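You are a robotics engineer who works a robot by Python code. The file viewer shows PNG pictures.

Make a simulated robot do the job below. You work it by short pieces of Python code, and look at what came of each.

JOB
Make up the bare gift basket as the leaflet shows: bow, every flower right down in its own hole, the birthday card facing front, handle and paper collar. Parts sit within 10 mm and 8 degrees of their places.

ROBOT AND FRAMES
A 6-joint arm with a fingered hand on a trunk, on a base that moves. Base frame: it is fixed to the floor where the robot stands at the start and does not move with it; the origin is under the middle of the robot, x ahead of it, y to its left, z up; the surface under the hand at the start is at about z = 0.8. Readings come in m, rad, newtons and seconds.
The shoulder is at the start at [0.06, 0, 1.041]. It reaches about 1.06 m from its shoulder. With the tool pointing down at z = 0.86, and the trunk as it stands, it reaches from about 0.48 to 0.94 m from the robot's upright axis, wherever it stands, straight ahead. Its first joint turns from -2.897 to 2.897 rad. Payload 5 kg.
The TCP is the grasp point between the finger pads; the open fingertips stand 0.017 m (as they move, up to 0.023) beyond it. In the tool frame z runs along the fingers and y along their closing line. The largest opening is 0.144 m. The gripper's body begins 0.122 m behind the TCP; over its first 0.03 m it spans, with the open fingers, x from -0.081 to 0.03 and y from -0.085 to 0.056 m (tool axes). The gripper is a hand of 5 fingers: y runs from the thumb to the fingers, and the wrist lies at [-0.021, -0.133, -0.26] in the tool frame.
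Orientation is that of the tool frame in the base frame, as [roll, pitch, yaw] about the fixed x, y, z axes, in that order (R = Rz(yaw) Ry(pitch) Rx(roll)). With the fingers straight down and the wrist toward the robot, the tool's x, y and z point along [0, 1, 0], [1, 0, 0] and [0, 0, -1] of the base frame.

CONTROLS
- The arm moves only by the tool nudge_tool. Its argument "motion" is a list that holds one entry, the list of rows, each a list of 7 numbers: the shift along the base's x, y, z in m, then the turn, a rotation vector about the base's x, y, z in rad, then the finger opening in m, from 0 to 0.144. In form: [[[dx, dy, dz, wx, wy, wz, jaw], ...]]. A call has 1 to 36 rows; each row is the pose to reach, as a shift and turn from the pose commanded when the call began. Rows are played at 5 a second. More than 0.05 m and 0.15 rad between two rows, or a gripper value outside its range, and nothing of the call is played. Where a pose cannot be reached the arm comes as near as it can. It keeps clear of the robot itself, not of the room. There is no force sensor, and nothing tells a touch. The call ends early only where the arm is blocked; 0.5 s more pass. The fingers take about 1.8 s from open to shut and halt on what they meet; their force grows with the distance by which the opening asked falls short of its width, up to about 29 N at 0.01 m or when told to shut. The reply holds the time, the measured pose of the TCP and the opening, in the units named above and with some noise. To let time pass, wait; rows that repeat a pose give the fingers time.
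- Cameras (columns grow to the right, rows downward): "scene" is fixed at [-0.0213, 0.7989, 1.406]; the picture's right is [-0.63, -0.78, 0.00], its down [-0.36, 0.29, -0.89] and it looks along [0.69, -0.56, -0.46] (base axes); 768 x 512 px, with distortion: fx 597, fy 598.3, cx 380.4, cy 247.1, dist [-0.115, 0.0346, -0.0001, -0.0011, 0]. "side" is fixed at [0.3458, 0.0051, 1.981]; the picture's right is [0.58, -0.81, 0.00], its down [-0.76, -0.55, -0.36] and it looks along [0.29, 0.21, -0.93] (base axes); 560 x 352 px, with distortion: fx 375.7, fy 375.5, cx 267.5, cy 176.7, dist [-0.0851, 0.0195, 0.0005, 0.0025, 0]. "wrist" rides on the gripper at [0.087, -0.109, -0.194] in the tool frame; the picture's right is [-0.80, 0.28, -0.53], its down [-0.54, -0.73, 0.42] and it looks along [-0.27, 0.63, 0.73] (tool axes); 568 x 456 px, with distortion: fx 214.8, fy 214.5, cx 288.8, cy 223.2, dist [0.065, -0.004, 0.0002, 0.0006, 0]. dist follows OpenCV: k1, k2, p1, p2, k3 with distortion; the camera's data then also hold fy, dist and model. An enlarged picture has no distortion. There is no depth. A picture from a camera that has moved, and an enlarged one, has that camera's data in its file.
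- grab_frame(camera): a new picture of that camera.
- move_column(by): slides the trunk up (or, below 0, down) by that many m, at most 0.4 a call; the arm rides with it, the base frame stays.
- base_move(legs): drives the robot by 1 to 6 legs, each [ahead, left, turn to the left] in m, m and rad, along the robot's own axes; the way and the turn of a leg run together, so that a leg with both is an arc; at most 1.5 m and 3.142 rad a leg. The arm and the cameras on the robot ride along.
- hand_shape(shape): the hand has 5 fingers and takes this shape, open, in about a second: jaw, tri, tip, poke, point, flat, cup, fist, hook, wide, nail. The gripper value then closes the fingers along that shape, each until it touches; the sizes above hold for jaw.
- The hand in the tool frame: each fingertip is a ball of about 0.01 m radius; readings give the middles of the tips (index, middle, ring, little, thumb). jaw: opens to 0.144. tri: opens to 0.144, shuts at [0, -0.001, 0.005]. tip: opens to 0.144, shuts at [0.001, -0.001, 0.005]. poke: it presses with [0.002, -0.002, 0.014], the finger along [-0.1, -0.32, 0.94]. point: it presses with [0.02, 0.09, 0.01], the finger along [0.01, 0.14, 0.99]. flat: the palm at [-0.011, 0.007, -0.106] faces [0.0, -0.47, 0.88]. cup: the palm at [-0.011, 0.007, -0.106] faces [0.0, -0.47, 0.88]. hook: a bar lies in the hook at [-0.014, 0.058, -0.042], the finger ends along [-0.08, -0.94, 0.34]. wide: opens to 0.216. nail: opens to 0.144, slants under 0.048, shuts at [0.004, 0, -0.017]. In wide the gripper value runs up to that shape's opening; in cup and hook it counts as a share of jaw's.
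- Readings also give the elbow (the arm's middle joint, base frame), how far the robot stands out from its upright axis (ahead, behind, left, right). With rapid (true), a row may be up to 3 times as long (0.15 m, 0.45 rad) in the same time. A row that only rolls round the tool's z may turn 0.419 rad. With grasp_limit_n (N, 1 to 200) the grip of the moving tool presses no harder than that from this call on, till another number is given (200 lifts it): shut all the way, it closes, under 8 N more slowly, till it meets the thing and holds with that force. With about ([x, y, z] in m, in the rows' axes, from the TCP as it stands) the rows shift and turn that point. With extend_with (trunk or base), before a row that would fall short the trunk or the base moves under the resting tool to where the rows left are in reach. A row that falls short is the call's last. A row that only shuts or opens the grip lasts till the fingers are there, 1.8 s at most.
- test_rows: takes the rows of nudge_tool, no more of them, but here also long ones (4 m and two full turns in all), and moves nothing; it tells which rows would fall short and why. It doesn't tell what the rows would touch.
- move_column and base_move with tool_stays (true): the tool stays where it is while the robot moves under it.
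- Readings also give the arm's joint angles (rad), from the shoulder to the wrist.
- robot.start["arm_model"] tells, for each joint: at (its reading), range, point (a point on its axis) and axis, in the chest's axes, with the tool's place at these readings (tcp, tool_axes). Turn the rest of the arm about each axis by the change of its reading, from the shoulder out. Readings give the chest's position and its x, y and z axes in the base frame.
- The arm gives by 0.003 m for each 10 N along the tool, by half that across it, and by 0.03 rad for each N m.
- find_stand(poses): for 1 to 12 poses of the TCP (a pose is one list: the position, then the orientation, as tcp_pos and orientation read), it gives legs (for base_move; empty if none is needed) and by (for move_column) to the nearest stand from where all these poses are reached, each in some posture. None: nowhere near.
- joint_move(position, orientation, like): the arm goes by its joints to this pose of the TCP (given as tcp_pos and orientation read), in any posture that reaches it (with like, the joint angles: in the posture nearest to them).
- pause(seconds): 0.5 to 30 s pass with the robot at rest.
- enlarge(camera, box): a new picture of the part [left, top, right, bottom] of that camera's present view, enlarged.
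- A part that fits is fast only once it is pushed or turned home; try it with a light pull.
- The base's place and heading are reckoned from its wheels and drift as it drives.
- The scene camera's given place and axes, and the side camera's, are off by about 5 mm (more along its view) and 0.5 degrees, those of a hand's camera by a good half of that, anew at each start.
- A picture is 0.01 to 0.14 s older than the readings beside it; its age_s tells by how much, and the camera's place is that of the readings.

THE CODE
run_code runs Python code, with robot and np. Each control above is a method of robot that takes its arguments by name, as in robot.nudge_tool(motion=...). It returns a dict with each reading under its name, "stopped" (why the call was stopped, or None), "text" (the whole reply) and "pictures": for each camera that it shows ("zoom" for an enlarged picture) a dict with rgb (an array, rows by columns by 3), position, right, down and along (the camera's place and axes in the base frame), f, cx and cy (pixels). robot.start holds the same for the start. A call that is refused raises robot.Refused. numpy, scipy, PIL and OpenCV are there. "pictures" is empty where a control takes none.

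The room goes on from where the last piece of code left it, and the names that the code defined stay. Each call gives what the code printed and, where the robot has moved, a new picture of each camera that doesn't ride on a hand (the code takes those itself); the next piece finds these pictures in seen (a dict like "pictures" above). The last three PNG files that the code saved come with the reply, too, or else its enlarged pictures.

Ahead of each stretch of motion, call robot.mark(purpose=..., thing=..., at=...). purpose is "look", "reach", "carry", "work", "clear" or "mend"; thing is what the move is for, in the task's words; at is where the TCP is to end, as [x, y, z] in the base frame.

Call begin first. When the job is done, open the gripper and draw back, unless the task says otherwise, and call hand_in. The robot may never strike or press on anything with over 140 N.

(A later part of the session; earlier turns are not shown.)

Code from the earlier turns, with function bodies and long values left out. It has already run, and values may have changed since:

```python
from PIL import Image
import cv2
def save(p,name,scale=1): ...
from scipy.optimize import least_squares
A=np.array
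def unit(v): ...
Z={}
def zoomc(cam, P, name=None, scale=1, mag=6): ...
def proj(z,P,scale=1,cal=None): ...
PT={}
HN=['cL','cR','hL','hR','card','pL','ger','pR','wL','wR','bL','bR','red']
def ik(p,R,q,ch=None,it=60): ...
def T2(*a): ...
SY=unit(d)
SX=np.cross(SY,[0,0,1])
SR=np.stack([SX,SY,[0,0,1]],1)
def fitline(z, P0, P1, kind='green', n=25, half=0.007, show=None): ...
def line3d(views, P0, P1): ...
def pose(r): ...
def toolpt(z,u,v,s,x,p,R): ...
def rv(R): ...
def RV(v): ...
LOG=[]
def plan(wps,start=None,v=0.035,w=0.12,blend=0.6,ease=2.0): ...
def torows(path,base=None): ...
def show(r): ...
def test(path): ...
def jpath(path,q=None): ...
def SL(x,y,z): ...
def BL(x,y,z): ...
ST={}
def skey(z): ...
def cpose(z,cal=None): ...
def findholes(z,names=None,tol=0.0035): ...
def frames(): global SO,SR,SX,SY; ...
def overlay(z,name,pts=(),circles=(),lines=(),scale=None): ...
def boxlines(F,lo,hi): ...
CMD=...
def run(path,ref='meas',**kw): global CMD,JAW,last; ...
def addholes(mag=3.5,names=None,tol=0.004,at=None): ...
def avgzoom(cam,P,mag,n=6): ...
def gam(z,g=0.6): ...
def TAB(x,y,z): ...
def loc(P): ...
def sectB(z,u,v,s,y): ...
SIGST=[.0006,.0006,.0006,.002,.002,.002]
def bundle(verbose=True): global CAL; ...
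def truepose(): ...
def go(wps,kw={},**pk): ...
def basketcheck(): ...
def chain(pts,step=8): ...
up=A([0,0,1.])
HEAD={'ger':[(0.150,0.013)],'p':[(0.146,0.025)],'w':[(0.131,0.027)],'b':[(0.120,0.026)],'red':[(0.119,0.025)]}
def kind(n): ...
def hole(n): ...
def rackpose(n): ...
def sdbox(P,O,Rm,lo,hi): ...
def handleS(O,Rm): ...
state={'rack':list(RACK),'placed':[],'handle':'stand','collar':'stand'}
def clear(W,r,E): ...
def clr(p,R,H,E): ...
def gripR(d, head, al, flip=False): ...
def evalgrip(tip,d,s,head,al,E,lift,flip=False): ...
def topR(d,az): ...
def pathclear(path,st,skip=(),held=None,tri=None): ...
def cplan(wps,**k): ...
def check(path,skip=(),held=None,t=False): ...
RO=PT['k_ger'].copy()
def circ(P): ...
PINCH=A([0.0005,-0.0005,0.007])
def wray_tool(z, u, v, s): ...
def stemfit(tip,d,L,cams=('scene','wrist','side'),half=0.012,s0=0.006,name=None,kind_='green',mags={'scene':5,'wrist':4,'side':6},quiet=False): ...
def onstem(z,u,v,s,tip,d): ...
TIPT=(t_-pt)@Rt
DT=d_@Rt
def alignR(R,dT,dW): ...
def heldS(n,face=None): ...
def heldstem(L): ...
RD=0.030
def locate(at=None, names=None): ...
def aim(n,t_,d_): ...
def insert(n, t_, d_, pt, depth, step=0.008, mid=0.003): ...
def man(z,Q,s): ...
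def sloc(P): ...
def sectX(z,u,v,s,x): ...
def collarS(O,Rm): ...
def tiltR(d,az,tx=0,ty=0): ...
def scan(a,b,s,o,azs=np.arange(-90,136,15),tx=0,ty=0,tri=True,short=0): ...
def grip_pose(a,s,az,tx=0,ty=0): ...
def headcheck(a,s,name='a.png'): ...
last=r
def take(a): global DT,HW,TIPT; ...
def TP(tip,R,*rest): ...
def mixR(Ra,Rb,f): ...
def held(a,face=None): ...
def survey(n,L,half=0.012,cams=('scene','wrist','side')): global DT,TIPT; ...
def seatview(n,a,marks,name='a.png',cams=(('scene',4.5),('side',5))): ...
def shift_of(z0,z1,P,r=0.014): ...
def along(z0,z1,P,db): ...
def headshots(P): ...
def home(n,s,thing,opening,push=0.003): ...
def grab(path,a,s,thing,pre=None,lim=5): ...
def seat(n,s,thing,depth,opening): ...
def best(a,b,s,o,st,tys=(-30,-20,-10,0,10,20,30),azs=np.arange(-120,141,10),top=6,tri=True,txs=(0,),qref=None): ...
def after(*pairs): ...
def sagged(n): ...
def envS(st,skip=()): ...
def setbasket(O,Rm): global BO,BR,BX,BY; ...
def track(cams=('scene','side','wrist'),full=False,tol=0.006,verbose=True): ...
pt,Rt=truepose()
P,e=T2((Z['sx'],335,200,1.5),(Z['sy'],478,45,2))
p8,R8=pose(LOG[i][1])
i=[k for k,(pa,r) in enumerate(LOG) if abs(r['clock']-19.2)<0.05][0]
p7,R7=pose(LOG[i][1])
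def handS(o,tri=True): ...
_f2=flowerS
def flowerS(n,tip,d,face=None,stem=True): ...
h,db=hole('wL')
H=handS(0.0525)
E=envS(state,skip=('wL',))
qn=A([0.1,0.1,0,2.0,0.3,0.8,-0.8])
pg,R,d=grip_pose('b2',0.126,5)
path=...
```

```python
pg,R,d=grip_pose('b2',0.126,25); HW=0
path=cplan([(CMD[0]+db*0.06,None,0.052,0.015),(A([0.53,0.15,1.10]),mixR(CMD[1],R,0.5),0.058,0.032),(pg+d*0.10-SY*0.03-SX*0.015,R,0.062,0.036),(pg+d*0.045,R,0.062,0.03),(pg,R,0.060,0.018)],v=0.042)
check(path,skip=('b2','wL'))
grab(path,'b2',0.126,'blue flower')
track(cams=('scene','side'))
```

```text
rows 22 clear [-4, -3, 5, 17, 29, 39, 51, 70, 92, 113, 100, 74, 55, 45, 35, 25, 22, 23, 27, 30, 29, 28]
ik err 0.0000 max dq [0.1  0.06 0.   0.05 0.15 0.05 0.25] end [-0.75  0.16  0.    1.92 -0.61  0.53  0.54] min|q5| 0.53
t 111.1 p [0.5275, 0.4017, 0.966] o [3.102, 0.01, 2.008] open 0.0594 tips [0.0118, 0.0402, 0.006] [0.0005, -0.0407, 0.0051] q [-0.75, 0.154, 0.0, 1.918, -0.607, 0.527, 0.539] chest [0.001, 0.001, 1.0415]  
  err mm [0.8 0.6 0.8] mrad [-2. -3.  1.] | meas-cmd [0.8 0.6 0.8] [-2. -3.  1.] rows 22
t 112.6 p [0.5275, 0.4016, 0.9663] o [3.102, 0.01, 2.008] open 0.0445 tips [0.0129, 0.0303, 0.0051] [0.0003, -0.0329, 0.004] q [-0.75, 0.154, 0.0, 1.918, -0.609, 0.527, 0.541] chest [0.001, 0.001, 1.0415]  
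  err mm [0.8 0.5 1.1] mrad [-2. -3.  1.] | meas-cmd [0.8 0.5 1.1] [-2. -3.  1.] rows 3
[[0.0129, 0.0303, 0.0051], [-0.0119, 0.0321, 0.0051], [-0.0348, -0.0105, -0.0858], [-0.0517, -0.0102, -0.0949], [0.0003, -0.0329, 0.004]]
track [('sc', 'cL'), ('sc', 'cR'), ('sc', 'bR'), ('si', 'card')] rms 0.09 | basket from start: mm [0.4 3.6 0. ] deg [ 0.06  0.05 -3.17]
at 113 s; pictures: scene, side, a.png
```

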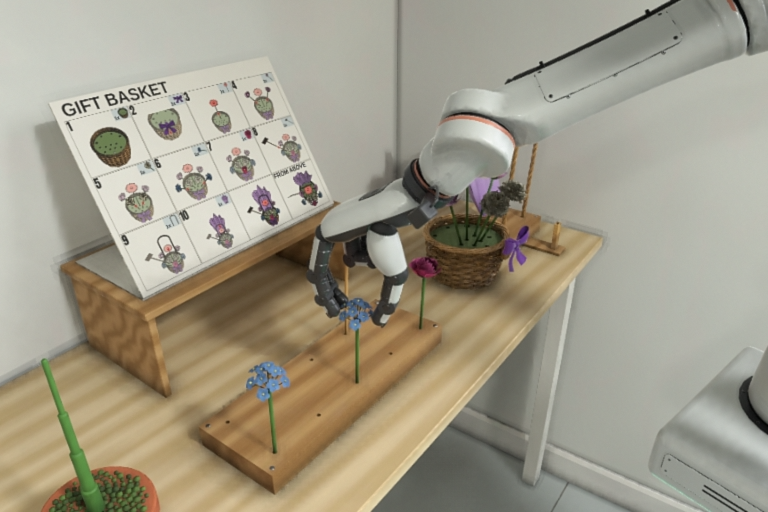

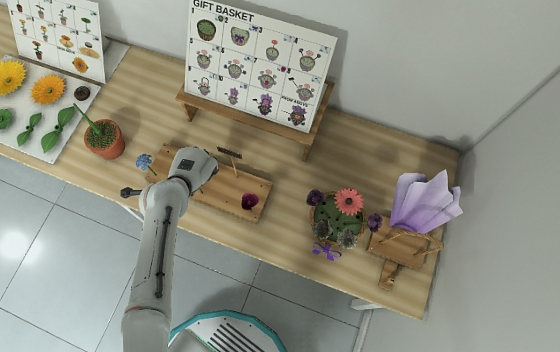

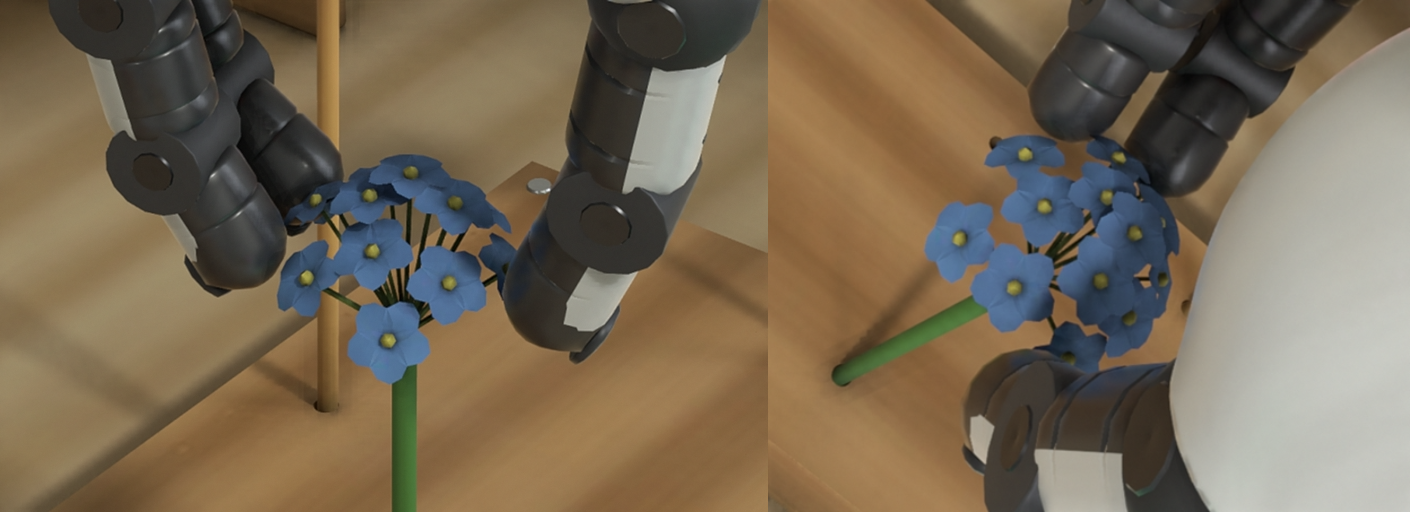

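```python
def survey(n,L,half=0.012,cams=('scene','wrist','side'),kind_='green'):
    track(); pt,Rt=truepose(); print('true-cmd',np.round((pt-CMD[0])*1000,1)); h,db=hole(n)
    t_,d_,zs=stemfit(pt+Rt@TIPT,Rt@DT,L,half=half,cams=cams); aim(n,t_,d_)
    views(n,t_,d_); print('in hand: tip',np.round((t_-pt)@Rt*1000,1),'was',np.round(TIPT*1000,1))
    return t_,d_,pt,Rt
def views(n,t_,d_):
    h,db=hole(n); ims=[]
    for cam,mag in [('scene',9),('wrist',8),('side',9)]:
        z=zoomc(cam,h+db*0.028,mag=mag); overlay(gam(z,0.8),'t.png',lines=[(h,h+db*0.1)],pts=[t_+d_*s for s in(0,0.02,0.04,0.06)],scale=1); im=A(Image.open('t.png')); Z['v_'+cam]=z
        H_,W_=im.shape[:2]; im=im[:,(W_-H_)//2:(W_+H_)//2]; ims.append(cv2.resize(im,(512,512),interpolation=cv2.INTER_CUBIC))
    import os; os.remove('t.png'); save(np.hstack(ims),'a.png')
tip,d=take('b2'); h,db=hole('bR'); Rb=alignR(tiltR(db,np.radians(-32)),DT,db); R=CMD[1]
path=cplan([TP(tip+d*0.045,R,0.016),TP(tip+d*0.10-SX*0.045,R),TP(tip+d*0.135-SX*0.065-SY*0.14,mixR(R,Rb,0.15)),TP(BL(-150,50,90),mixR(R,Rb,0.55)),TP(BL(-115,-70,75),mixR(R,Rb,0.95)),TP(h+db*0.045+up*0.012,Rb,0.025),TP(h+db*0.014,Rb,0.014)],v=0.042,blend=0.6)
check(path,held=held('b2'))
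```

```text
rows 27 clear [-18, -21, -7, 10, 34, 56, 65, 71, 49, 40, 41, 54, 78, 79, 60, 49, 45, 41, 30, 28, 27, 24, 15, 6, 3, 1, 0]
ik err 0.0000 max dq [0.14 0.08 0.   0.06 0.13 0.07 0.15] end [ 0.58  0.13  0.    1.99  0.85  0.78 -0.73] min|q5| 0.53
at 113 s; pictures: none, as the robot has not moved
```

```python
nrm=unit(up-db*db[2])
path=cplan([TP(tip+d*0.045,R,0.016),TP(tip+d*0.10-SX*0.045,R),TP(tip+d*0.135-SX*0.065-SY*0.14,mixR(R,Rb,0.15)),TP(BL(-150,50,90),mixR(R,Rb,0.55)),TP(BL(-115,-70,75),mixR(R,Rb,0.95)),TP(h+db*0.045+up*0.016,Rb,0.025),TP(h+db*0.013+nrm*0.004,Rb,0.014)],v=0.042,blend=0.6)
check(path,held=held('b2'))
robot.mark(purpose='carry',thing='blue flower',at=(h-db*0.038-Rb@TIPT).tolist())
run(path,ref='cmd')
t_,d_,pt,Rt=survey('bR',0.115)
```

```text
rows 27 clear [-18, -21, -7, 11, 35, 56, 65, 69, 48, 40, 42, 56, 80, 77, 58, 48, 45, 39, 30, 28, 25, 22, 16, 9, 6, 5, 4]
ik err 0.0000 max dq [0.14 0.08 0.   0.06 0.13 0.07 0.15] end [ 0.57  0.12  0.    1.99  0.85  0.78 -0.72] min|q5| 0.53
t 119.0 p [0.6335, -0.1418, 1.0123] o [-3.011, -0.691, 0.97] open 0.0431 tips [0.0126, 0.0304, 0.0058] [0.0003, -0.0329, 0.004] q [0.569, 0.122, 0.0, 1.984, 0.84, 0.784, -0.712] chest [-0.0001, 0.0005, 1.0414]  
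  err mm [0.2 0.7 0.5] mrad [-1.  3.  6.] | meas-cmd [0.2 0.7 0.5] [-1.  3.  6.] rows 27
track [('sc', 'cL'), ('sc', 'cR'), ('sc', 'bR'), ('si', 'card'), ('wr', 'cL'), ('wr', 'cR'), ('wr', 'hL')] rms 0.27 | basket from start: mm [0.3 3.6 0. ] deg [ 0.06  0.05 -3.17]
true-cmd [-1.3 -0.2 -0.4]
stem pts [('scene', 30), ('wrist', 50), ('side', 28)] rms mm 0.44
tip above hole 13.1 mm, off [0.5 3.2 2.5] angle 1.7 deg
in hand: tip [  2.1   0.2 162.9] was [  0.5  -0.5 162.9]
at 119 s; pictures: scene, side, a.png
```

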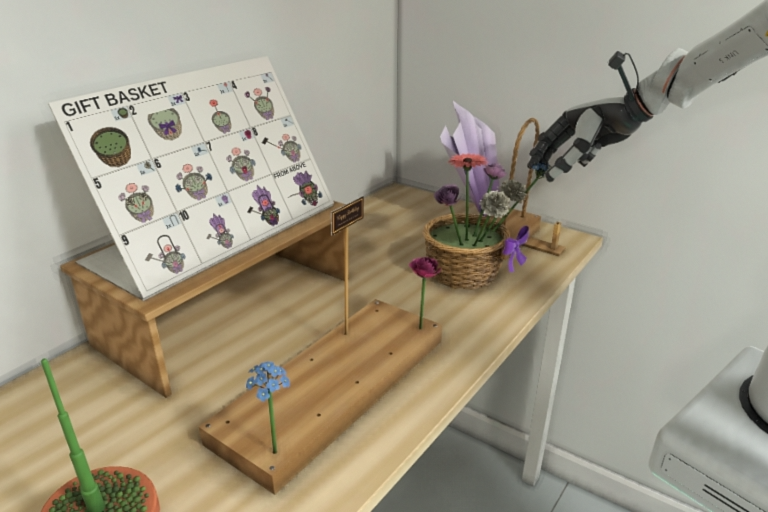

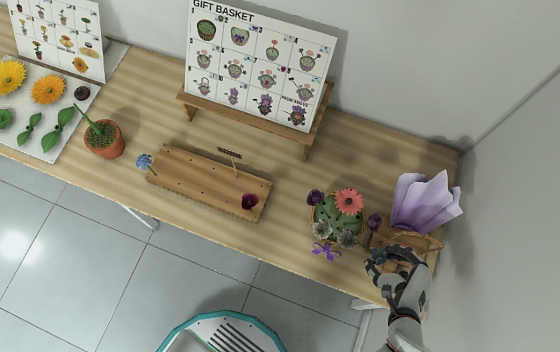

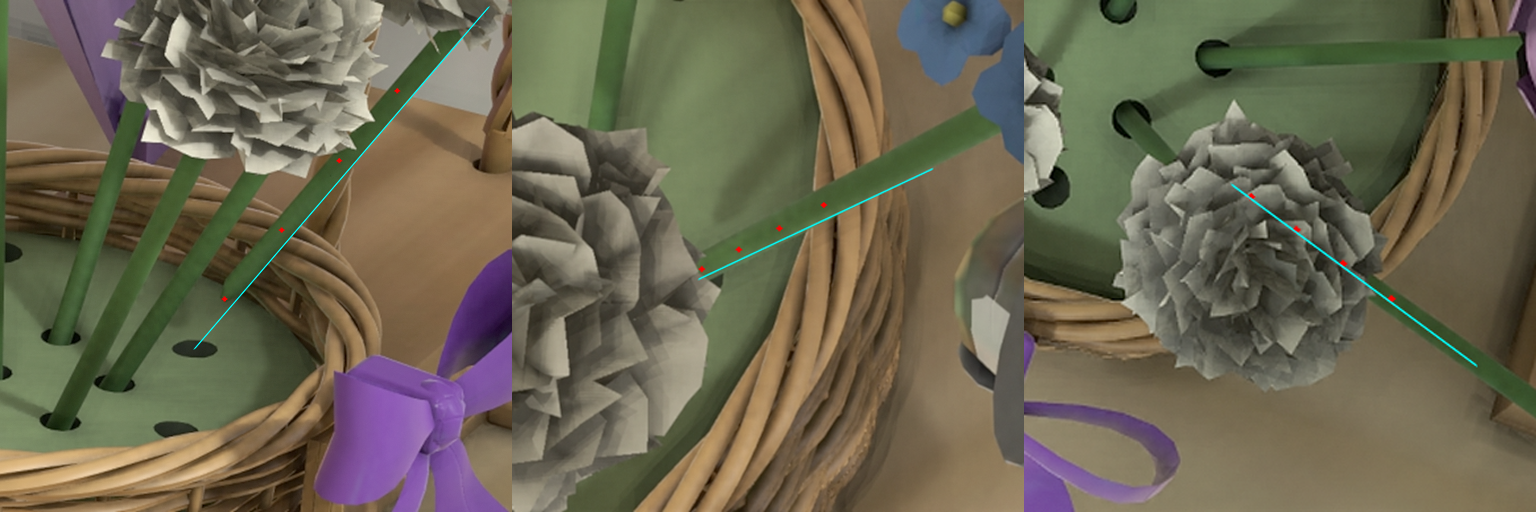

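```python
def jointfit(t_,d_,L,pts_fn=None):
    P0,P1=t_+d_*0.008,t_+d_*L
    zs={c:zoomc(c,(P0+P1)/2,mag={'scene':5,'wrist':4,'side':6}[c]) for c in ('scene','wrist','side')}
    vs=[(z,(pts_fn or fitline)(z,P0,P1,n=60,half=0.0055)[0]) for z in zs.values()]; vs=[(z,p) for z,p in vs if len(p)>=4]
    zw=zoomc('wrist',BO,mag=3.5); key=skey(zw); free=[n for n in HN if n not in state['placed']]; hs=findholes(zw,free,0.003)
    e1=unit(np.cross(d_,[1,0.3,0.1])); e2=np.cross(d_,e1)
    def f(x):
        ST[key]=x[4:]; a=P0+x[0]*e1+x[1]*e2; b=P1+x[2]*e1+x[3]*e2; r=[]
        for z,p in vs:
            A_,B_=proj(z,a),proj(z,b); t=unit(B_-A_); r.append(((p-A_)@A([-t[1],t[0]]))/1.0)
        r+=[(proj(zw,PT[n])-hs[n][0])/0.25 for n in hs]
        return np.r_[np.concatenate(r),x[4:]/SIGST,x[:4]/0.03]
    s=least_squares(f,np.zeros(10),loss='soft_l1',x_scale=.001); r=f(s.x); x=s.x
    a=P0+x[0]*e1+x[1]*e2; b=P1+x[2]*e1+x[3]*e2; d=unit(b-a); k=0
    for z,p in vs: print('  ',z['cam'],len(p),'px rms %.2f'%np.sqrt(np.mean(r[k:k+len(p)]**2)),end=''); k+=len(p)
    print(' holes',list(hs),'station',np.round(x[4:]*1000,1))
    return a-d*0.008,d
t2,d2,_=stemfit(t_,d_,0.115,cams=('scene','side'),half=0.006); aim('bR',t2,d2)
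t_,d_=jointfit(t_,d_,0.115); aim('bR',t_,d_); pt,Rt=truepose(); print('true-cmd',np.round((pt-CMD[0])*1000,1)); views('bR',t_,d_)
```

```text
stem pts [('scene', 30), ('side', 28)] rms mm 0.05
tip above hole 13.1 mm, off [-0.4  5.6  3.7] angle 1.8 deg
   scene 38 px rms 0.16   wrist 59 px rms 0.69   side 34 px rms 0.11 holes ['cL', 'cR', 'hL'] station [ 1.8  2.1 -0.6 -0.9  1.   0.8]
tip above hole 13.1 mm, off [-0.2  5.4  3.6] angle 1.5 deg
true-cmd [-2.4 -0.6 -0.7]
at 119 s; pictures: a.png
```

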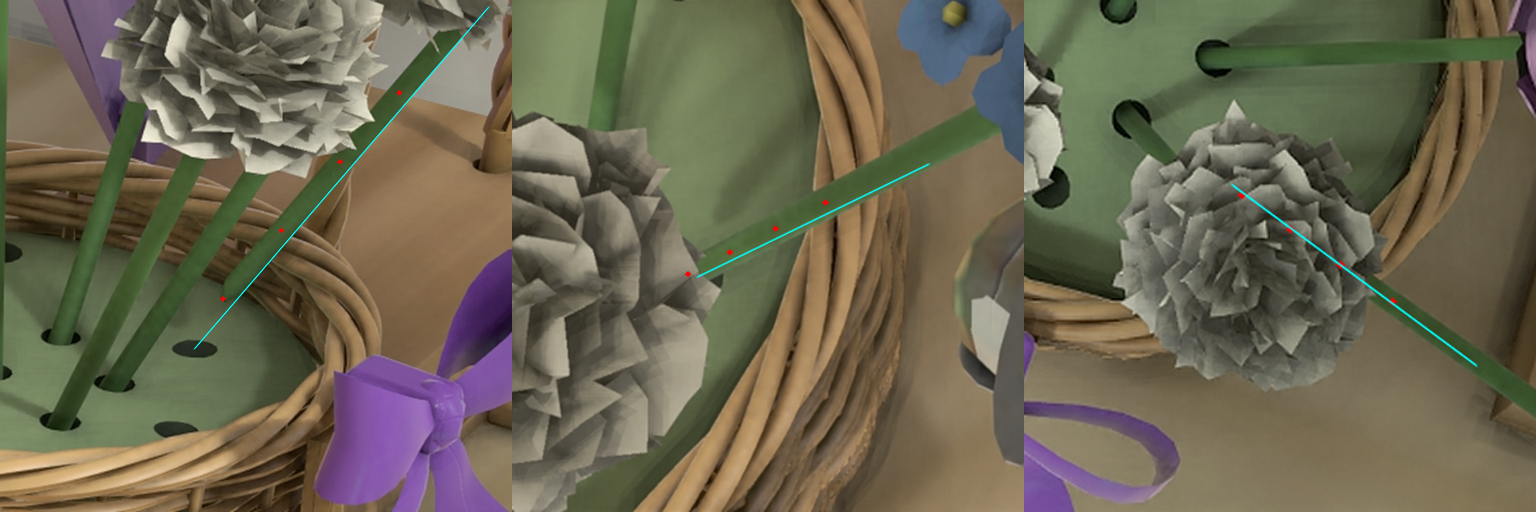

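```python
def tomouth(n,s=0.002):
    global t_,d_,pt,Rt
    h,db=hole(n); dR=alignR(np.eye(3),d_,db); TT,DD=(t_-pt)@Rt,d_@Rt
    go([(CMD[0]+(h+db*s+dR@(pt-t_)-pt),dR@CMD[1],0,0.004)],ease=1)
    return TT,DD
TIPT,DT=tomouth('bR',0.003)
track(); pt,Rt=truepose(); t_,d_=jointfit(pt+Rt@TIPT,Rt@DT,0.115); pt,Rt=truepose(); aim('bR',t_,d_); views('bR',t_,d_)
```

```text
t 120.1 p [0.6354, -0.1384, 1.0044] o [-3.039, -0.682, 0.97] open 0.0431 tips [0.0126, 0.0304, 0.0058] [0.0003, -0.0329, 0.004] q [0.552, 0.113, 0.0, 2.023, 0.902, 0.719, -0.742] chest [-0.0001, 0.0005, 1.0414]  
  err mm [0.8 0.3 2.4] mrad [-2.  0.  2.] | meas-cmd [0.8 0.3 2.4] [-2.  0.  2.] rows 4
track [('sc', 'cL'), ('sc', 'cR'), ('si', 'card'), ('wr', 'cR'), ('wr', 'hL'), ('wr', 'card')] rms 0.13 | basket from start: mm [0.3 3.6 0. ] deg [ 0.06  0.05 -3.16]
   scene 45 px rms 0.14   wrist 56 px rms 0.40   side 33 px rms 0.07 holes ['cR', 'hL', 'card'] station [ 1.6  0.6 -0.2 -0.9  1.9 -1.3]
tip above hole 4.7 mm, off [ 0.5 -0.4 -0. ] angle 0.0 deg
at 120 s; pictures: scene, side, a.png
```

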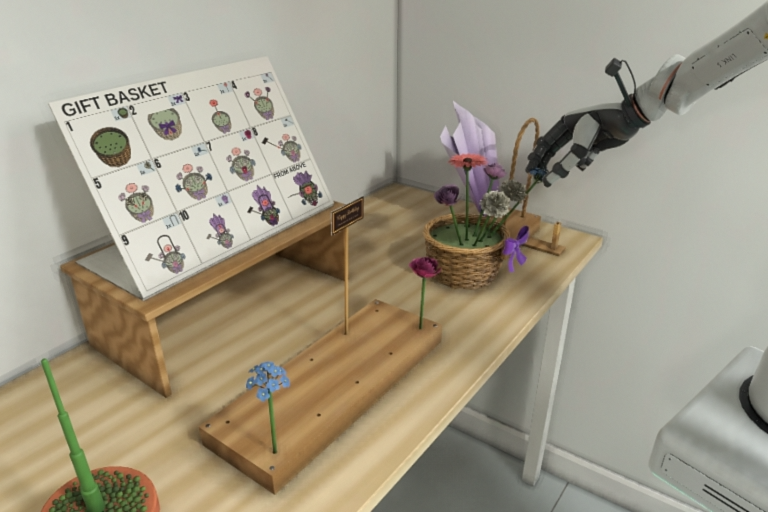

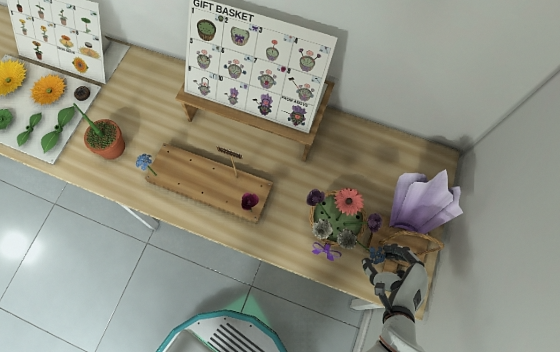

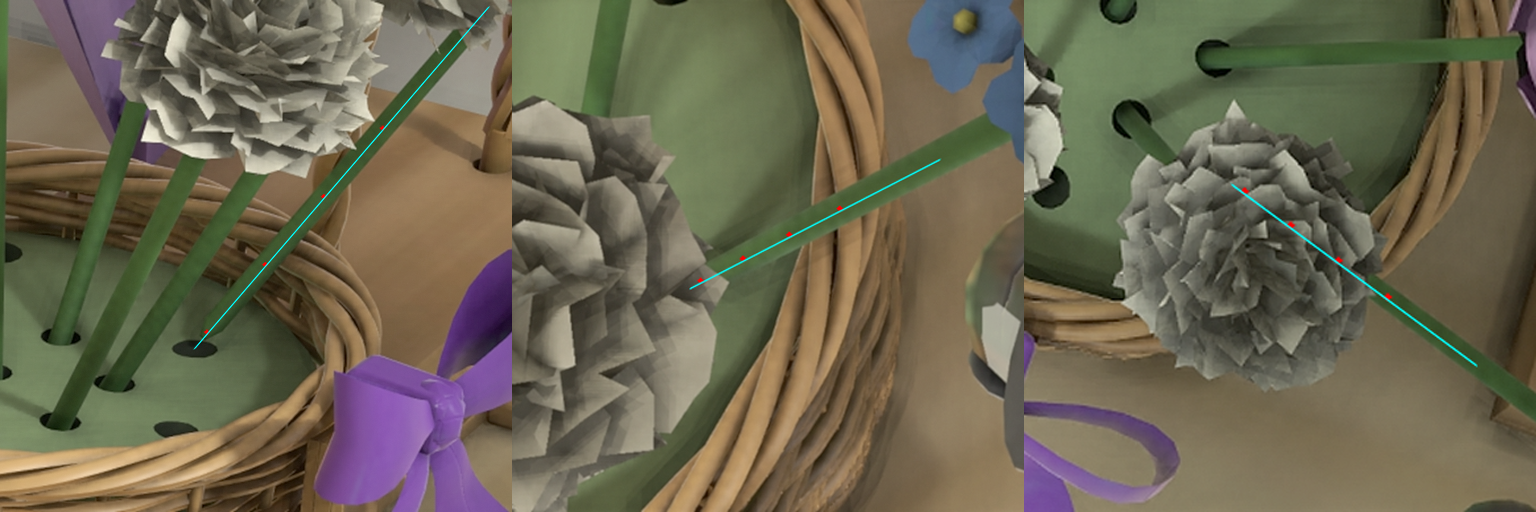

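```python
def seat(n,s,depth,mid=0.003):
    h,db=hole(n); Pin=t_+d_*(RD+s); z0=zoomc('wrist',Pin,mag=5); c0=proj(z0,Pin)
    path=insert(n,t_,d_,pt,depth,mid=min(mid,(t_-h)@db-0.002)); print('clear',pathclear(path,state)); r=run(path,ref='cmd')
    p,R=pose(last); z1=zoomc('wrist',p+R@((Pin-pt)@Rt),mag=5)
    try:
        sft,v=shift_of(z0,z1,Pin); sft=sft-A([z1['cx']-z0['cx'],z1['cy']-z0['cy']]); e=proj(z0,Pin+d_*0.001)-c0; print('slip in hand mm %.1f (%.2f)'%(sft@e/(e@e),v))
    except Exception as ex: print(ex)
    print(last['fingertips']); track()
seat('bR',0.126,0.040)
seatview('bR','b2',[0.105,0.143])
```

```text
clear [36, 33, 30, 25, 22, 18, 17]
t 122.0 p [0.647, -0.1128, 0.9679] o [-3.037, -0.684, 0.97] open 0.044 tips [0.0121, 0.0307, 0.0052] [0.0003, -0.0329, 0.004] q [0.487, 0.154, 0.0, 2.068, 1.051, 0.623, -0.82] chest [-0.0001, 0.0006, 1.0414]  
  err mm [ 1.6 -0.9 -0.1] mrad [1. 0. 3.] | meas-cmd [ 1.6 -0.9 -0.1] [1. 0. 3.] rows 7
slip in hand mm -0.1 (0.84)
[[0.0121, 0.0307, 0.0052], [-0.0114, 0.0319, 0.0065], [-0.0355, -0.0076, -0.0907], [-0.0519, -0.0083, -0.0982], [0.0003, -0.0329, 0.004]]
track [('sc', 'cL'), ('sc', 'cR'), ('si', 'hL'), ('si', 'card'), ('wr', 'cR'), ('wr', 'hL'), ('wr', 'card'), ('wr', 'bL')] rms 0.09 | basket from start: mm [0.3 3.6 0. ] deg [ 0.06  0.05 -3.14]
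at 122 s; pictures: scene, side, a.png
```

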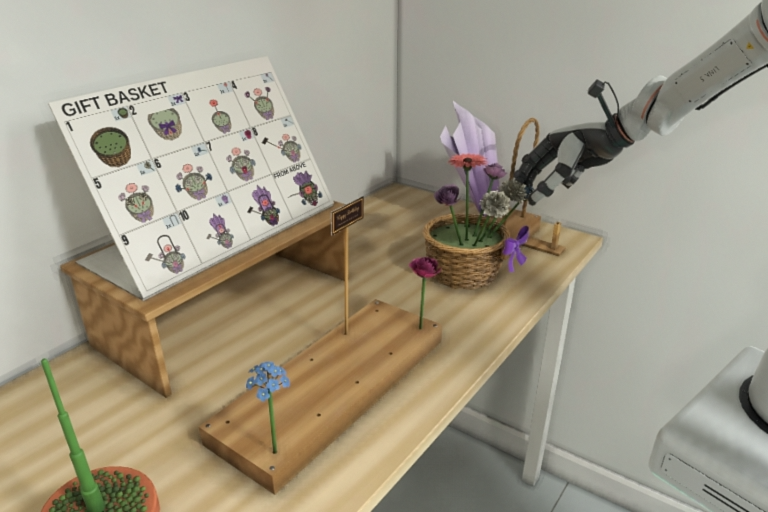

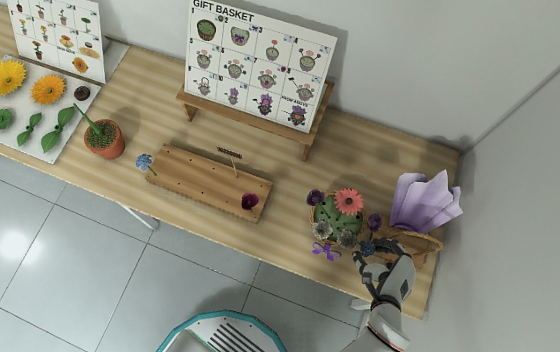

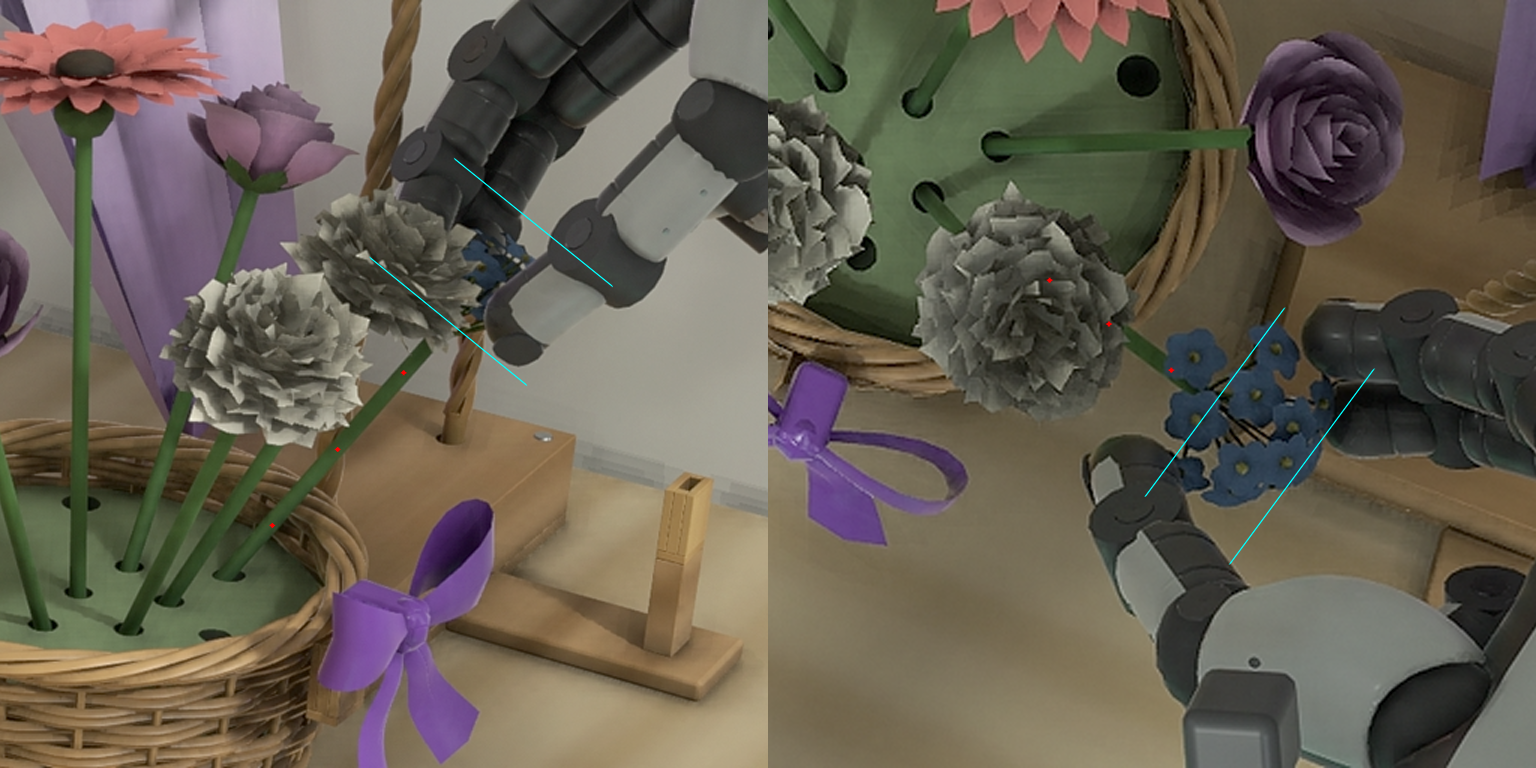

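```python
def pushon(n,s,depth_now,mm):
    h,db=hole(n); Pin=h+db*(RD+s-depth_now); pt,Rt=truepose(); z0=zoomc('wrist',Pin,mag=5); c0=proj(z0,Pin); a=headshots(Pin)
    go([(CMD[0]-db*mm,None,0,0.003)],ease=0.7)
    p,R=pose(last); z1=zoomc('wrist',p+R@((Pin-pt)@Rt),mag=5)
    sft,v=shift_of(z0,z1,Pin); sft=sft-A([z1['cx']-z0['cx'],z1['cy']-z0['cy']]); e=proj(z0,Pin+db*0.001)-c0; print('slip in hand mm %.1f (%.2f)'%(sft@e/(e@e),v))
    b=headshots(Pin); print('head moved',[along(x,y,Pin,db) for x,y in zip(a,b)]); print(last['fingertips']); track()
pushon('bR',0.126,0.040,0.006)
seatview('bR','b2',[0.105,0.143])
```

```text
t 122.9 p [0.6466, -0.1095, 0.9636] o [-3.039, -0.684, 0.97] open 0.0438 tips [0.0121, 0.0307, 0.0052] [0.0003, -0.0329, 0.004] q [0.48, 0.159, 0.0, 2.073, 1.072, 0.613, -0.831] chest [-0.0002, 0.0005, 1.0414]  
  err mm [-0.4 -1.2  0.2] mrad [ 0. -1.  2.] | meas-cmd [-0.4 -1.2  0.2] [ 0. -1.  2.] rows 3
slip in hand mm 0.3 (0.95)
head moved [(-0.07, 0.67), (-4.64, 0.87)]
[[0.0121, 0.0307, 0.0052], [-0.0114, 0.0319, 0.0065], [-0.0355, -0.0076, -0.0907], [-0.0519, -0.0083, -0.0982], [0.0003, -0.0329, 0.004]]
track [('sc', 'cL'), ('sc', 'cR'), ('si', 'card'), ('wr', 'cR'), ('wr', 'hL'), ('wr', 'hR'), ('wr', 'card'), ('wr', 'bL')] rms 0.17 | basket from start: mm [0.3 3.6 0. ] deg [ 0.06  0.05 -3.2 ]
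at 123 s; pictures: scene, side, a.png
```

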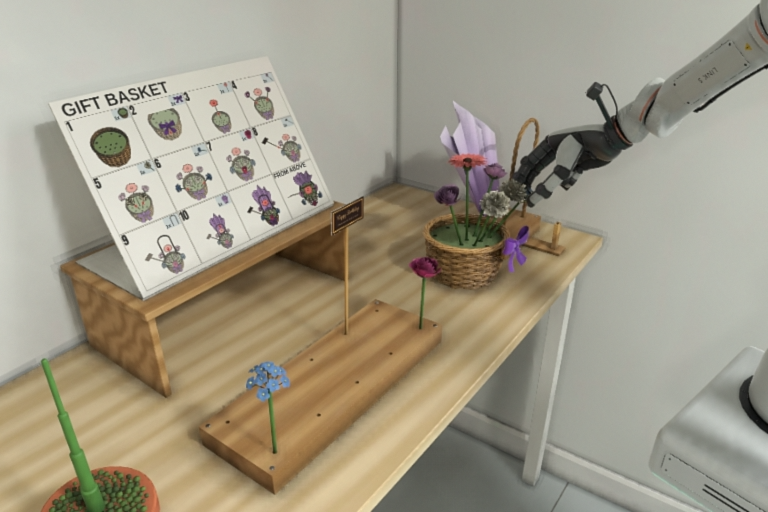

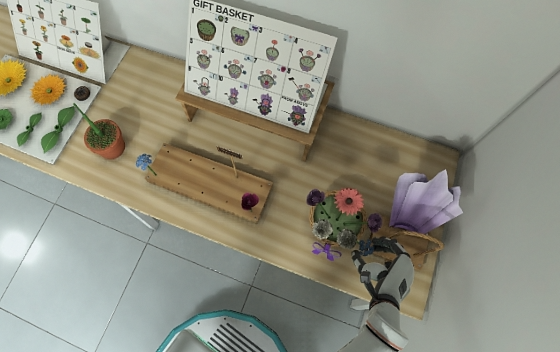

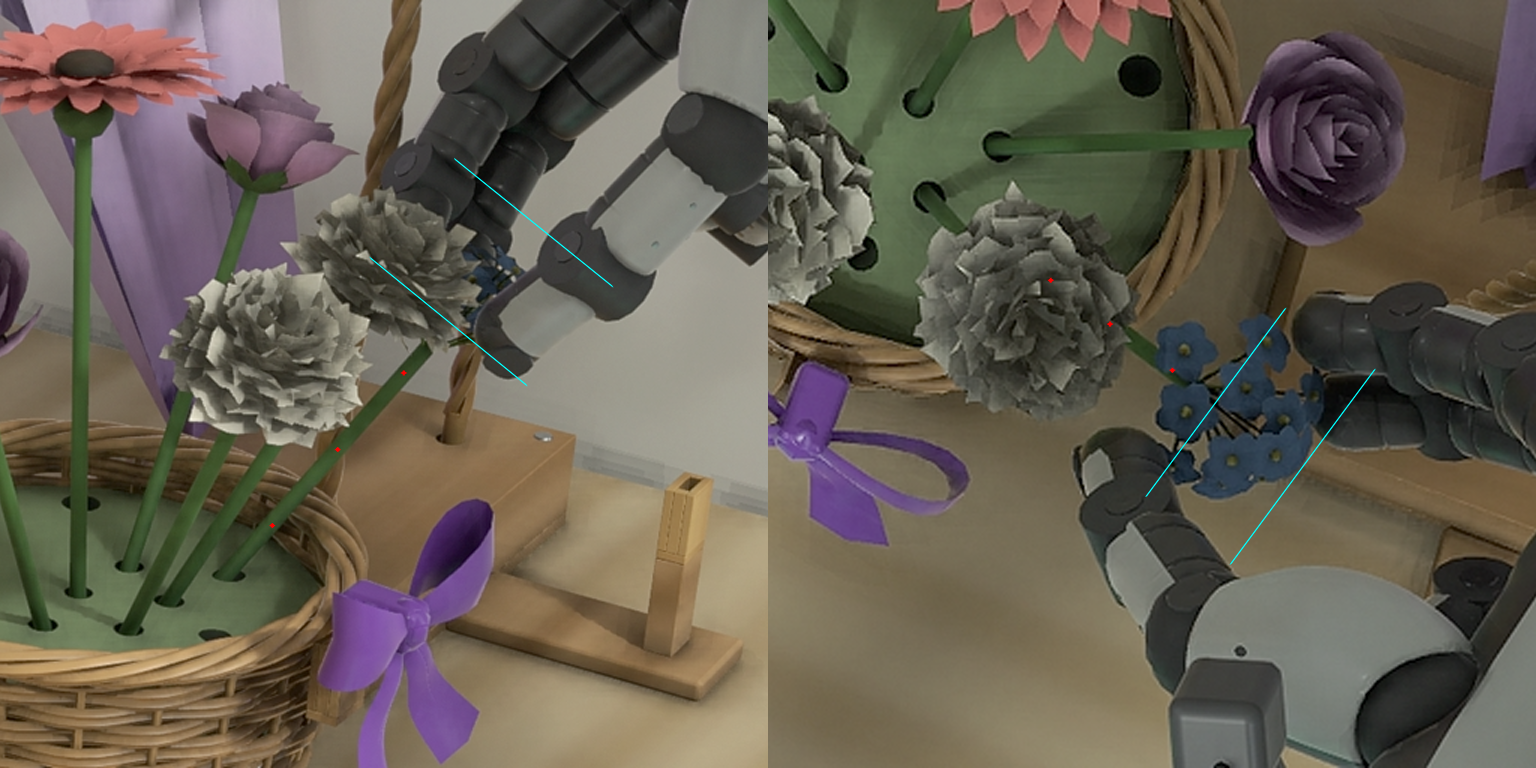

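```python
pushon('bR',0.126,0.045,0.0025)
H=handS(0.053); E=envS(state); print([round(clr(CMD[0]+db*x,CMD[1],H,E)*1000,1) for x in np.arange(0,0.07,0.01)])
save(np.zeros((8,8,3),np.uint8),'a.png')
```

```text
t 123.8 p [0.6468, -0.109, 0.9633] o [-3.039, -0.684, 0.97] open 0.0442 tips [0.0121, 0.0307, 0.0052] [0.0003, -0.0329, 0.004] q [0.478, 0.159, 0.0, 2.075, 1.079, 0.609, -0.834] chest [-0.0005, 0.0003, 1.0414]  
  err mm [-0.8 -2.2  1.8] mrad [ 0. -1.  2.] | meas-cmd [-0.8 -2.2  1.8] [ 0. -1.  2.] rows 2
slip in hand mm 0.5 (0.97)
head moved [(-0.1, 0.95), (0.14, 0.95)]
[[0.0121, 0.0307, 0.0052], [-0.0117, 0.032, 0.0051], [-0.0355, -0.0076, -0.0907], [-0.0519, -0.0083, -0.0982], [0.0003, -0.0329, 0.004]]
track [('sc', 'cL'), ('sc', 'cR'), ('si', 'card'), ('wr', 'cR'), ('wr', 'hL'), ('wr', 'card'), ('wr', 'bL')] rms 0.12 | basket from start: mm [0.3 3.6 0. ] deg [ 0.06  0.05 -3.18]
[np.float64(7.7), np.float64(10.5), np.float64(13.2), np.float64(15.3), np.float64(18.1), np.float64(21.6), np.float64(25.6), np.float64(29.6)]
at 124 s; pictures: scene, side, a.png
```

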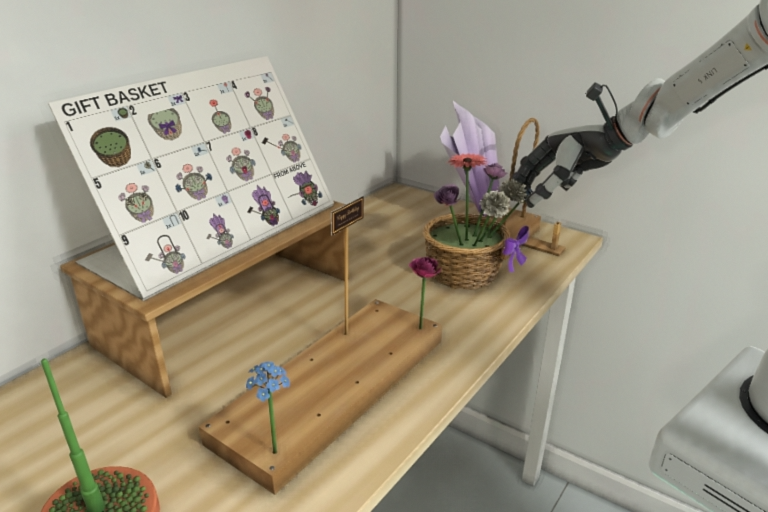

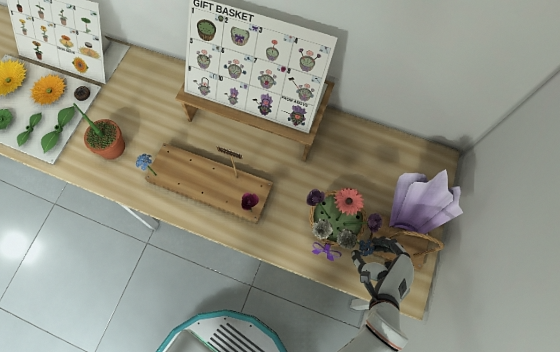

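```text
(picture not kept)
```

```python
def depth(n): return 0.0345/hole(n)[1][2]
def sagged(n):
    h,d=hole(n)
    if n=='ger': return h-d*0.035,d
    d2=RV(unit(np.cross(up,d))*0.028)@d; return h-d*depth(n)/2-d2*depth(n)/2,d2
def letgo(n,thing,opening,back=0.0015):
    h,db=hole(n); robot.mark(purpose='clear',thing=thing,at=(CMD[0]+db*0.05).tolist())
    run([(CMD[0],CMD[1],opening)],ref='cmd'); state['placed'].append(n); track()
letgo('bR','blue flower',0.055)
def best(a,b,s,o,st,tys=(-30,-20,-10,0,10,20,30),azs=np.arange(-120,141,10),top=6,tri=True,qref=None,short=0):
    E=envS(st,skip=(a,)); tip,d=rackpose(a); h,db=hole(b); H=handS(o,tri); res=[]
    for ty in tys:
        for az in azs:
            R=tiltR(db,np.radians(az),0,np.radians(ty)); p=h+db*(RD+s-depth(b)+short)-R@PINCH; c=min(clr(p+db*x,R,H,E) for x in (0,.015,.03,.045))
            res.append((c,ty,az,p,R))
    res.sort(key=lambda x:-x[0]); print(a,'->',b,'tri' if tri else 'tip')
    for x in res[:top]:
        q,e=ik(x[3],x[4],qn if qref is None else qref); H_=x[3]+H[:,:3]@x[4].T; c=clear(H_,H[:,3],E)
        print('   clear %.0f ty %d az %d'%(x[0]*1000,x[1],x[2]),q.round(2),'' if e<1e-3 else 'UNREACH',(H[c.argmin(),:3]*1000).round())
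best('b1','bL',0.126,0.055,state,tys=(0,10,15,20),azs=np.arange(30,71,5),top=8)
h,db=hole('bR'); pg,R,d=grip_pose('b1',0.126,55,ty=14); HW=0
path=cplan([(CMD[0]+db*0.06,None,0.055,0.016),(BL(-175,-70,200),mixR(CMD[1],R,0.25),0.058),(A([0.50,0.22,1.09]),mixR(CMD[1],R,0.7),0.06),(pg+d*0.08-SY*0.04,R,0.062),(pg+d*0.04,R,0.062,0.03),(pg,R,0.060,0.018)],v=0.045,w=0.13)
check(path,skip=('b1','bR'))
seatview('bR','b2',[0.095,0.133])
```

```text
t 125.3 p [0.6468, -0.1065, 0.9623] o [-3.039, -0.684, 0.97] open 0.0553 tips [0.0122, 0.0371, 0.0045] [0.0008, -0.0386, 0.0042] q [0.475, 0.161, 0.0, 2.077, 1.087, 0.604, -0.841] chest [0.0, 0.0006, 1.0414]  
  err mm [-0.8  0.3  0.8] mrad [ 0. -1.  2.] | meas-cmd [-0.8  0.3  0.8] [ 0. -1.  2.] rows 1
track [('sc', 'cL'), ('sc', 'cR'), ('si', 'card'), ('wr', 'cR'), ('wr', 'hL'), ('wr', 'hR'), ('wr', 'card'), ('wr', 'bL')] rms 0.17 | basket from start: mm [0.3 3.6 0. ] deg [ 0.06  0.05 -3.16]
b1 -> bL tri
   clear 13 ty 0 az 50 [-0.24 -0.1   0.    2.33 -1.34  0.08  0.39]  [-12.  38.   8.]
   clear 13 ty 10 az 50 [-0.15 -0.07  0.    2.23  0.35  0.24 -1.33]  [-12.  44.   4.]
   clear 11 ty 0 az 55 [-0.22 -0.1   0.    2.3  -0.33  0.1  -0.71]  [  0. -38.   7.]
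   clear 11 ty 10 az 55 [-0.15 -0.05  0.    2.19  0.31  0.33 -1.4 ]  [  0. -42.  -0.]
   clear 11 ty 15 az 50 [-0.11 -0.04  0.    2.17  0.44  0.37 -1.45]  [-38.  33. -50.]
   clear 10 ty 15 az 55 [-0.11 -0.02  0.    2.13  0.36  0.45 -1.48]  [-62.  28. -56.]
   clear 10 ty 0 az 45 [-0.26 -0.11  0.    2.35  1.25 -0.14 -2.01]  [-12.  44.   4.]
   clear 9 ty 10 az 45 [-0.16 -0.09  0.    2.26  0.37  0.16 -1.23]  [-12.  44.   4.]
rows 27 clear [9, 10, 15, 19, 27, 43, 53, 60, 59, 61, 58, 70, 94, 104, 90, 70, 58, 51, 53, 50, 69, 98, 122, 132, 127, 117, 113]
ik err 0.0000 max dq [0.12 0.09 0.   0.11 0.08 0.13 0.11] end [-0.78  0.44  0.    1.56  0.39  0.65 -0.67] min|q5| 0.61
at 125 s; pictures: scene, side, a.png
```

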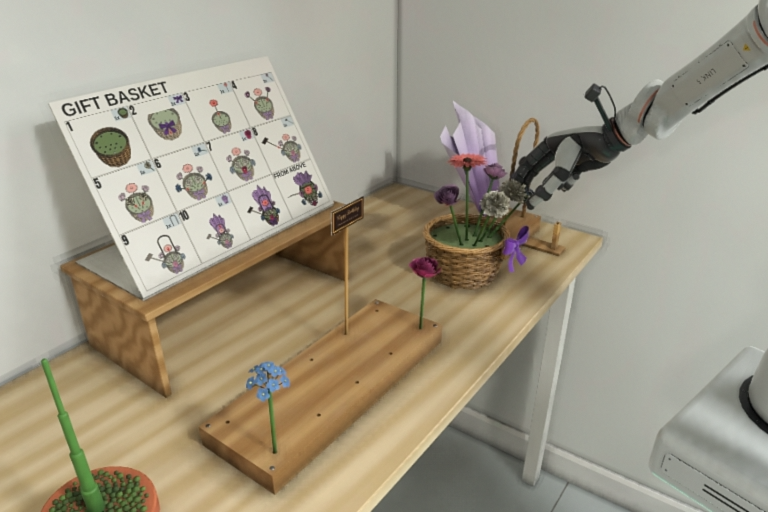

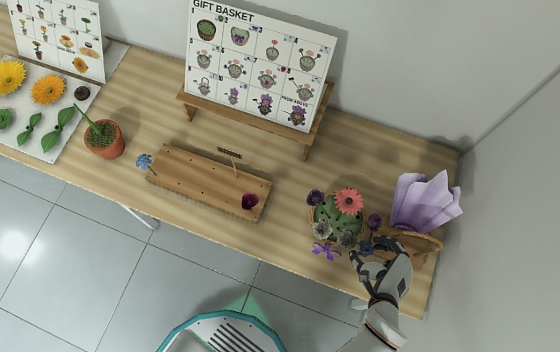

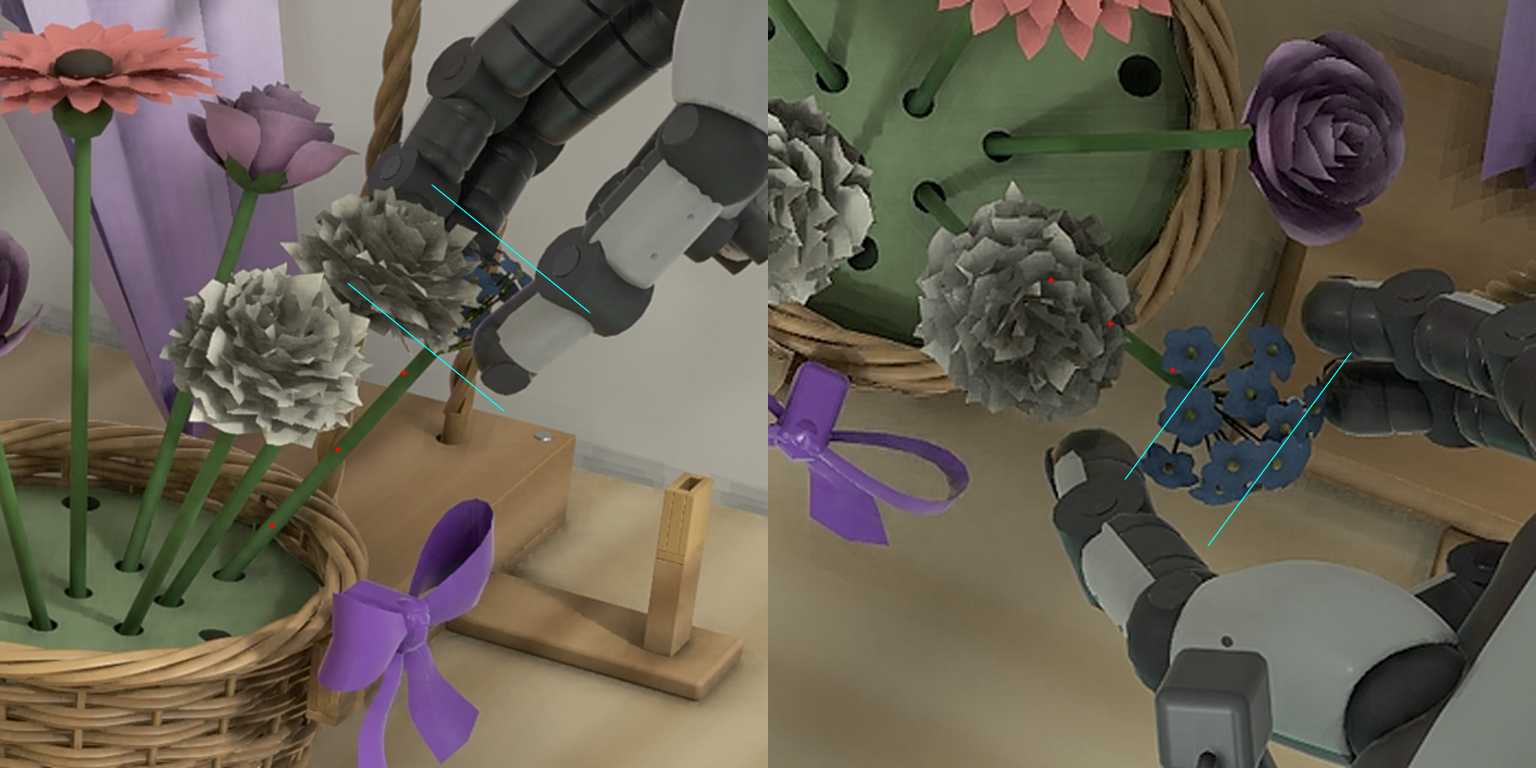

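```python
grab(path,'b1',0.126,'blue flower')
tip,d=take('b1'); h,db=hole('bL'); Rb=alignR(tiltR(db,np.radians(52),0,np.radians(14)),DT,db); R=CMD[1]; nrm=unit(up-db*db[2])
path=cplan([TP(tip+d*0.045,R,0.016),TP(tip+d*0.09-SY*0.03,R),TP(RO+SR@A([-0.12,-0.03,0.14]),mixR(R,Rb,0.3)),TP(RO+SR@A([-0.13,-0.19,0.175]),mixR(R,Rb,0.75)),TP(h+db*0.075+up*0.02,Rb,0.03),TP(h+db*0.04+nrm*0.008,Rb,0.02),TP(h+db*0.013+nrm*0.003,Rb,0.014)],v=0.042,blend=0.6)
check(path,held=held('b1'))
```

```text
t 131.9 p [0.4855, 0.564, 0.9671] o [3.112, -0.218, 2.538] open 0.0609 tips [0.0124, 0.0408, 0.0051] [0.0003, -0.0419, 0.0039] q [-0.782, 0.429, 0.0, 1.567, 0.389, 0.651, -0.661] chest [0.0012, 0.0013, 1.0411]  
  err mm [ 1.  -0.8  2.2] mrad [-1. -1.  0.] | meas-cmd [ 1.  -0.8  2.2] [-1. -1.  0.] rows 27
t 133.6 p [0.4854, 0.5638, 0.9672] o [3.112, -0.218, 2.538] open 0.0442 tips [0.0126, 0.0298, 0.0051] [-0.0009, -0.0345, 0.0043] q [-0.782, 0.429, 0.0, 1.567, 0.391, 0.649, -0.661] chest [0.0012, 0.0012, 1.0411]  
  err mm [ 0.9 -1.   2.3] mrad [-1. -1.  0.] | meas-cmd [ 0.9 -1.   2.3] [-1. -1.  0.] rows 3
[[0.0126, 0.0298, 0.0051], [-0.0124, 0.0309, 0.0065], [-0.0344, -0.0101, -0.0862], [-0.0507, -0.0105, -0.0937], [-0.0009, -0.0345, 0.0043]]
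rows 41 clear [6, 6, 7, 7, 8, 8, 8, 9, 12, 24, 38, 43, 43, 44, 44, 50, 67, 92, 113, 131, 149, 164, 174, 176, 150, 125, 102, 81, 65, 57, 57, 63, 75, 52, 33, 25, 21, 9, 6, 4, 4]
ik err 0.0000 max dq [0.09 0.09 0.   0.07 0.05 0.07 0.11] end [ 0.02  0.15  0.    1.8   0.28  1.11 -1.46] min|q5| 0.48
at 134 s; pictures: scene, side, a.png
```

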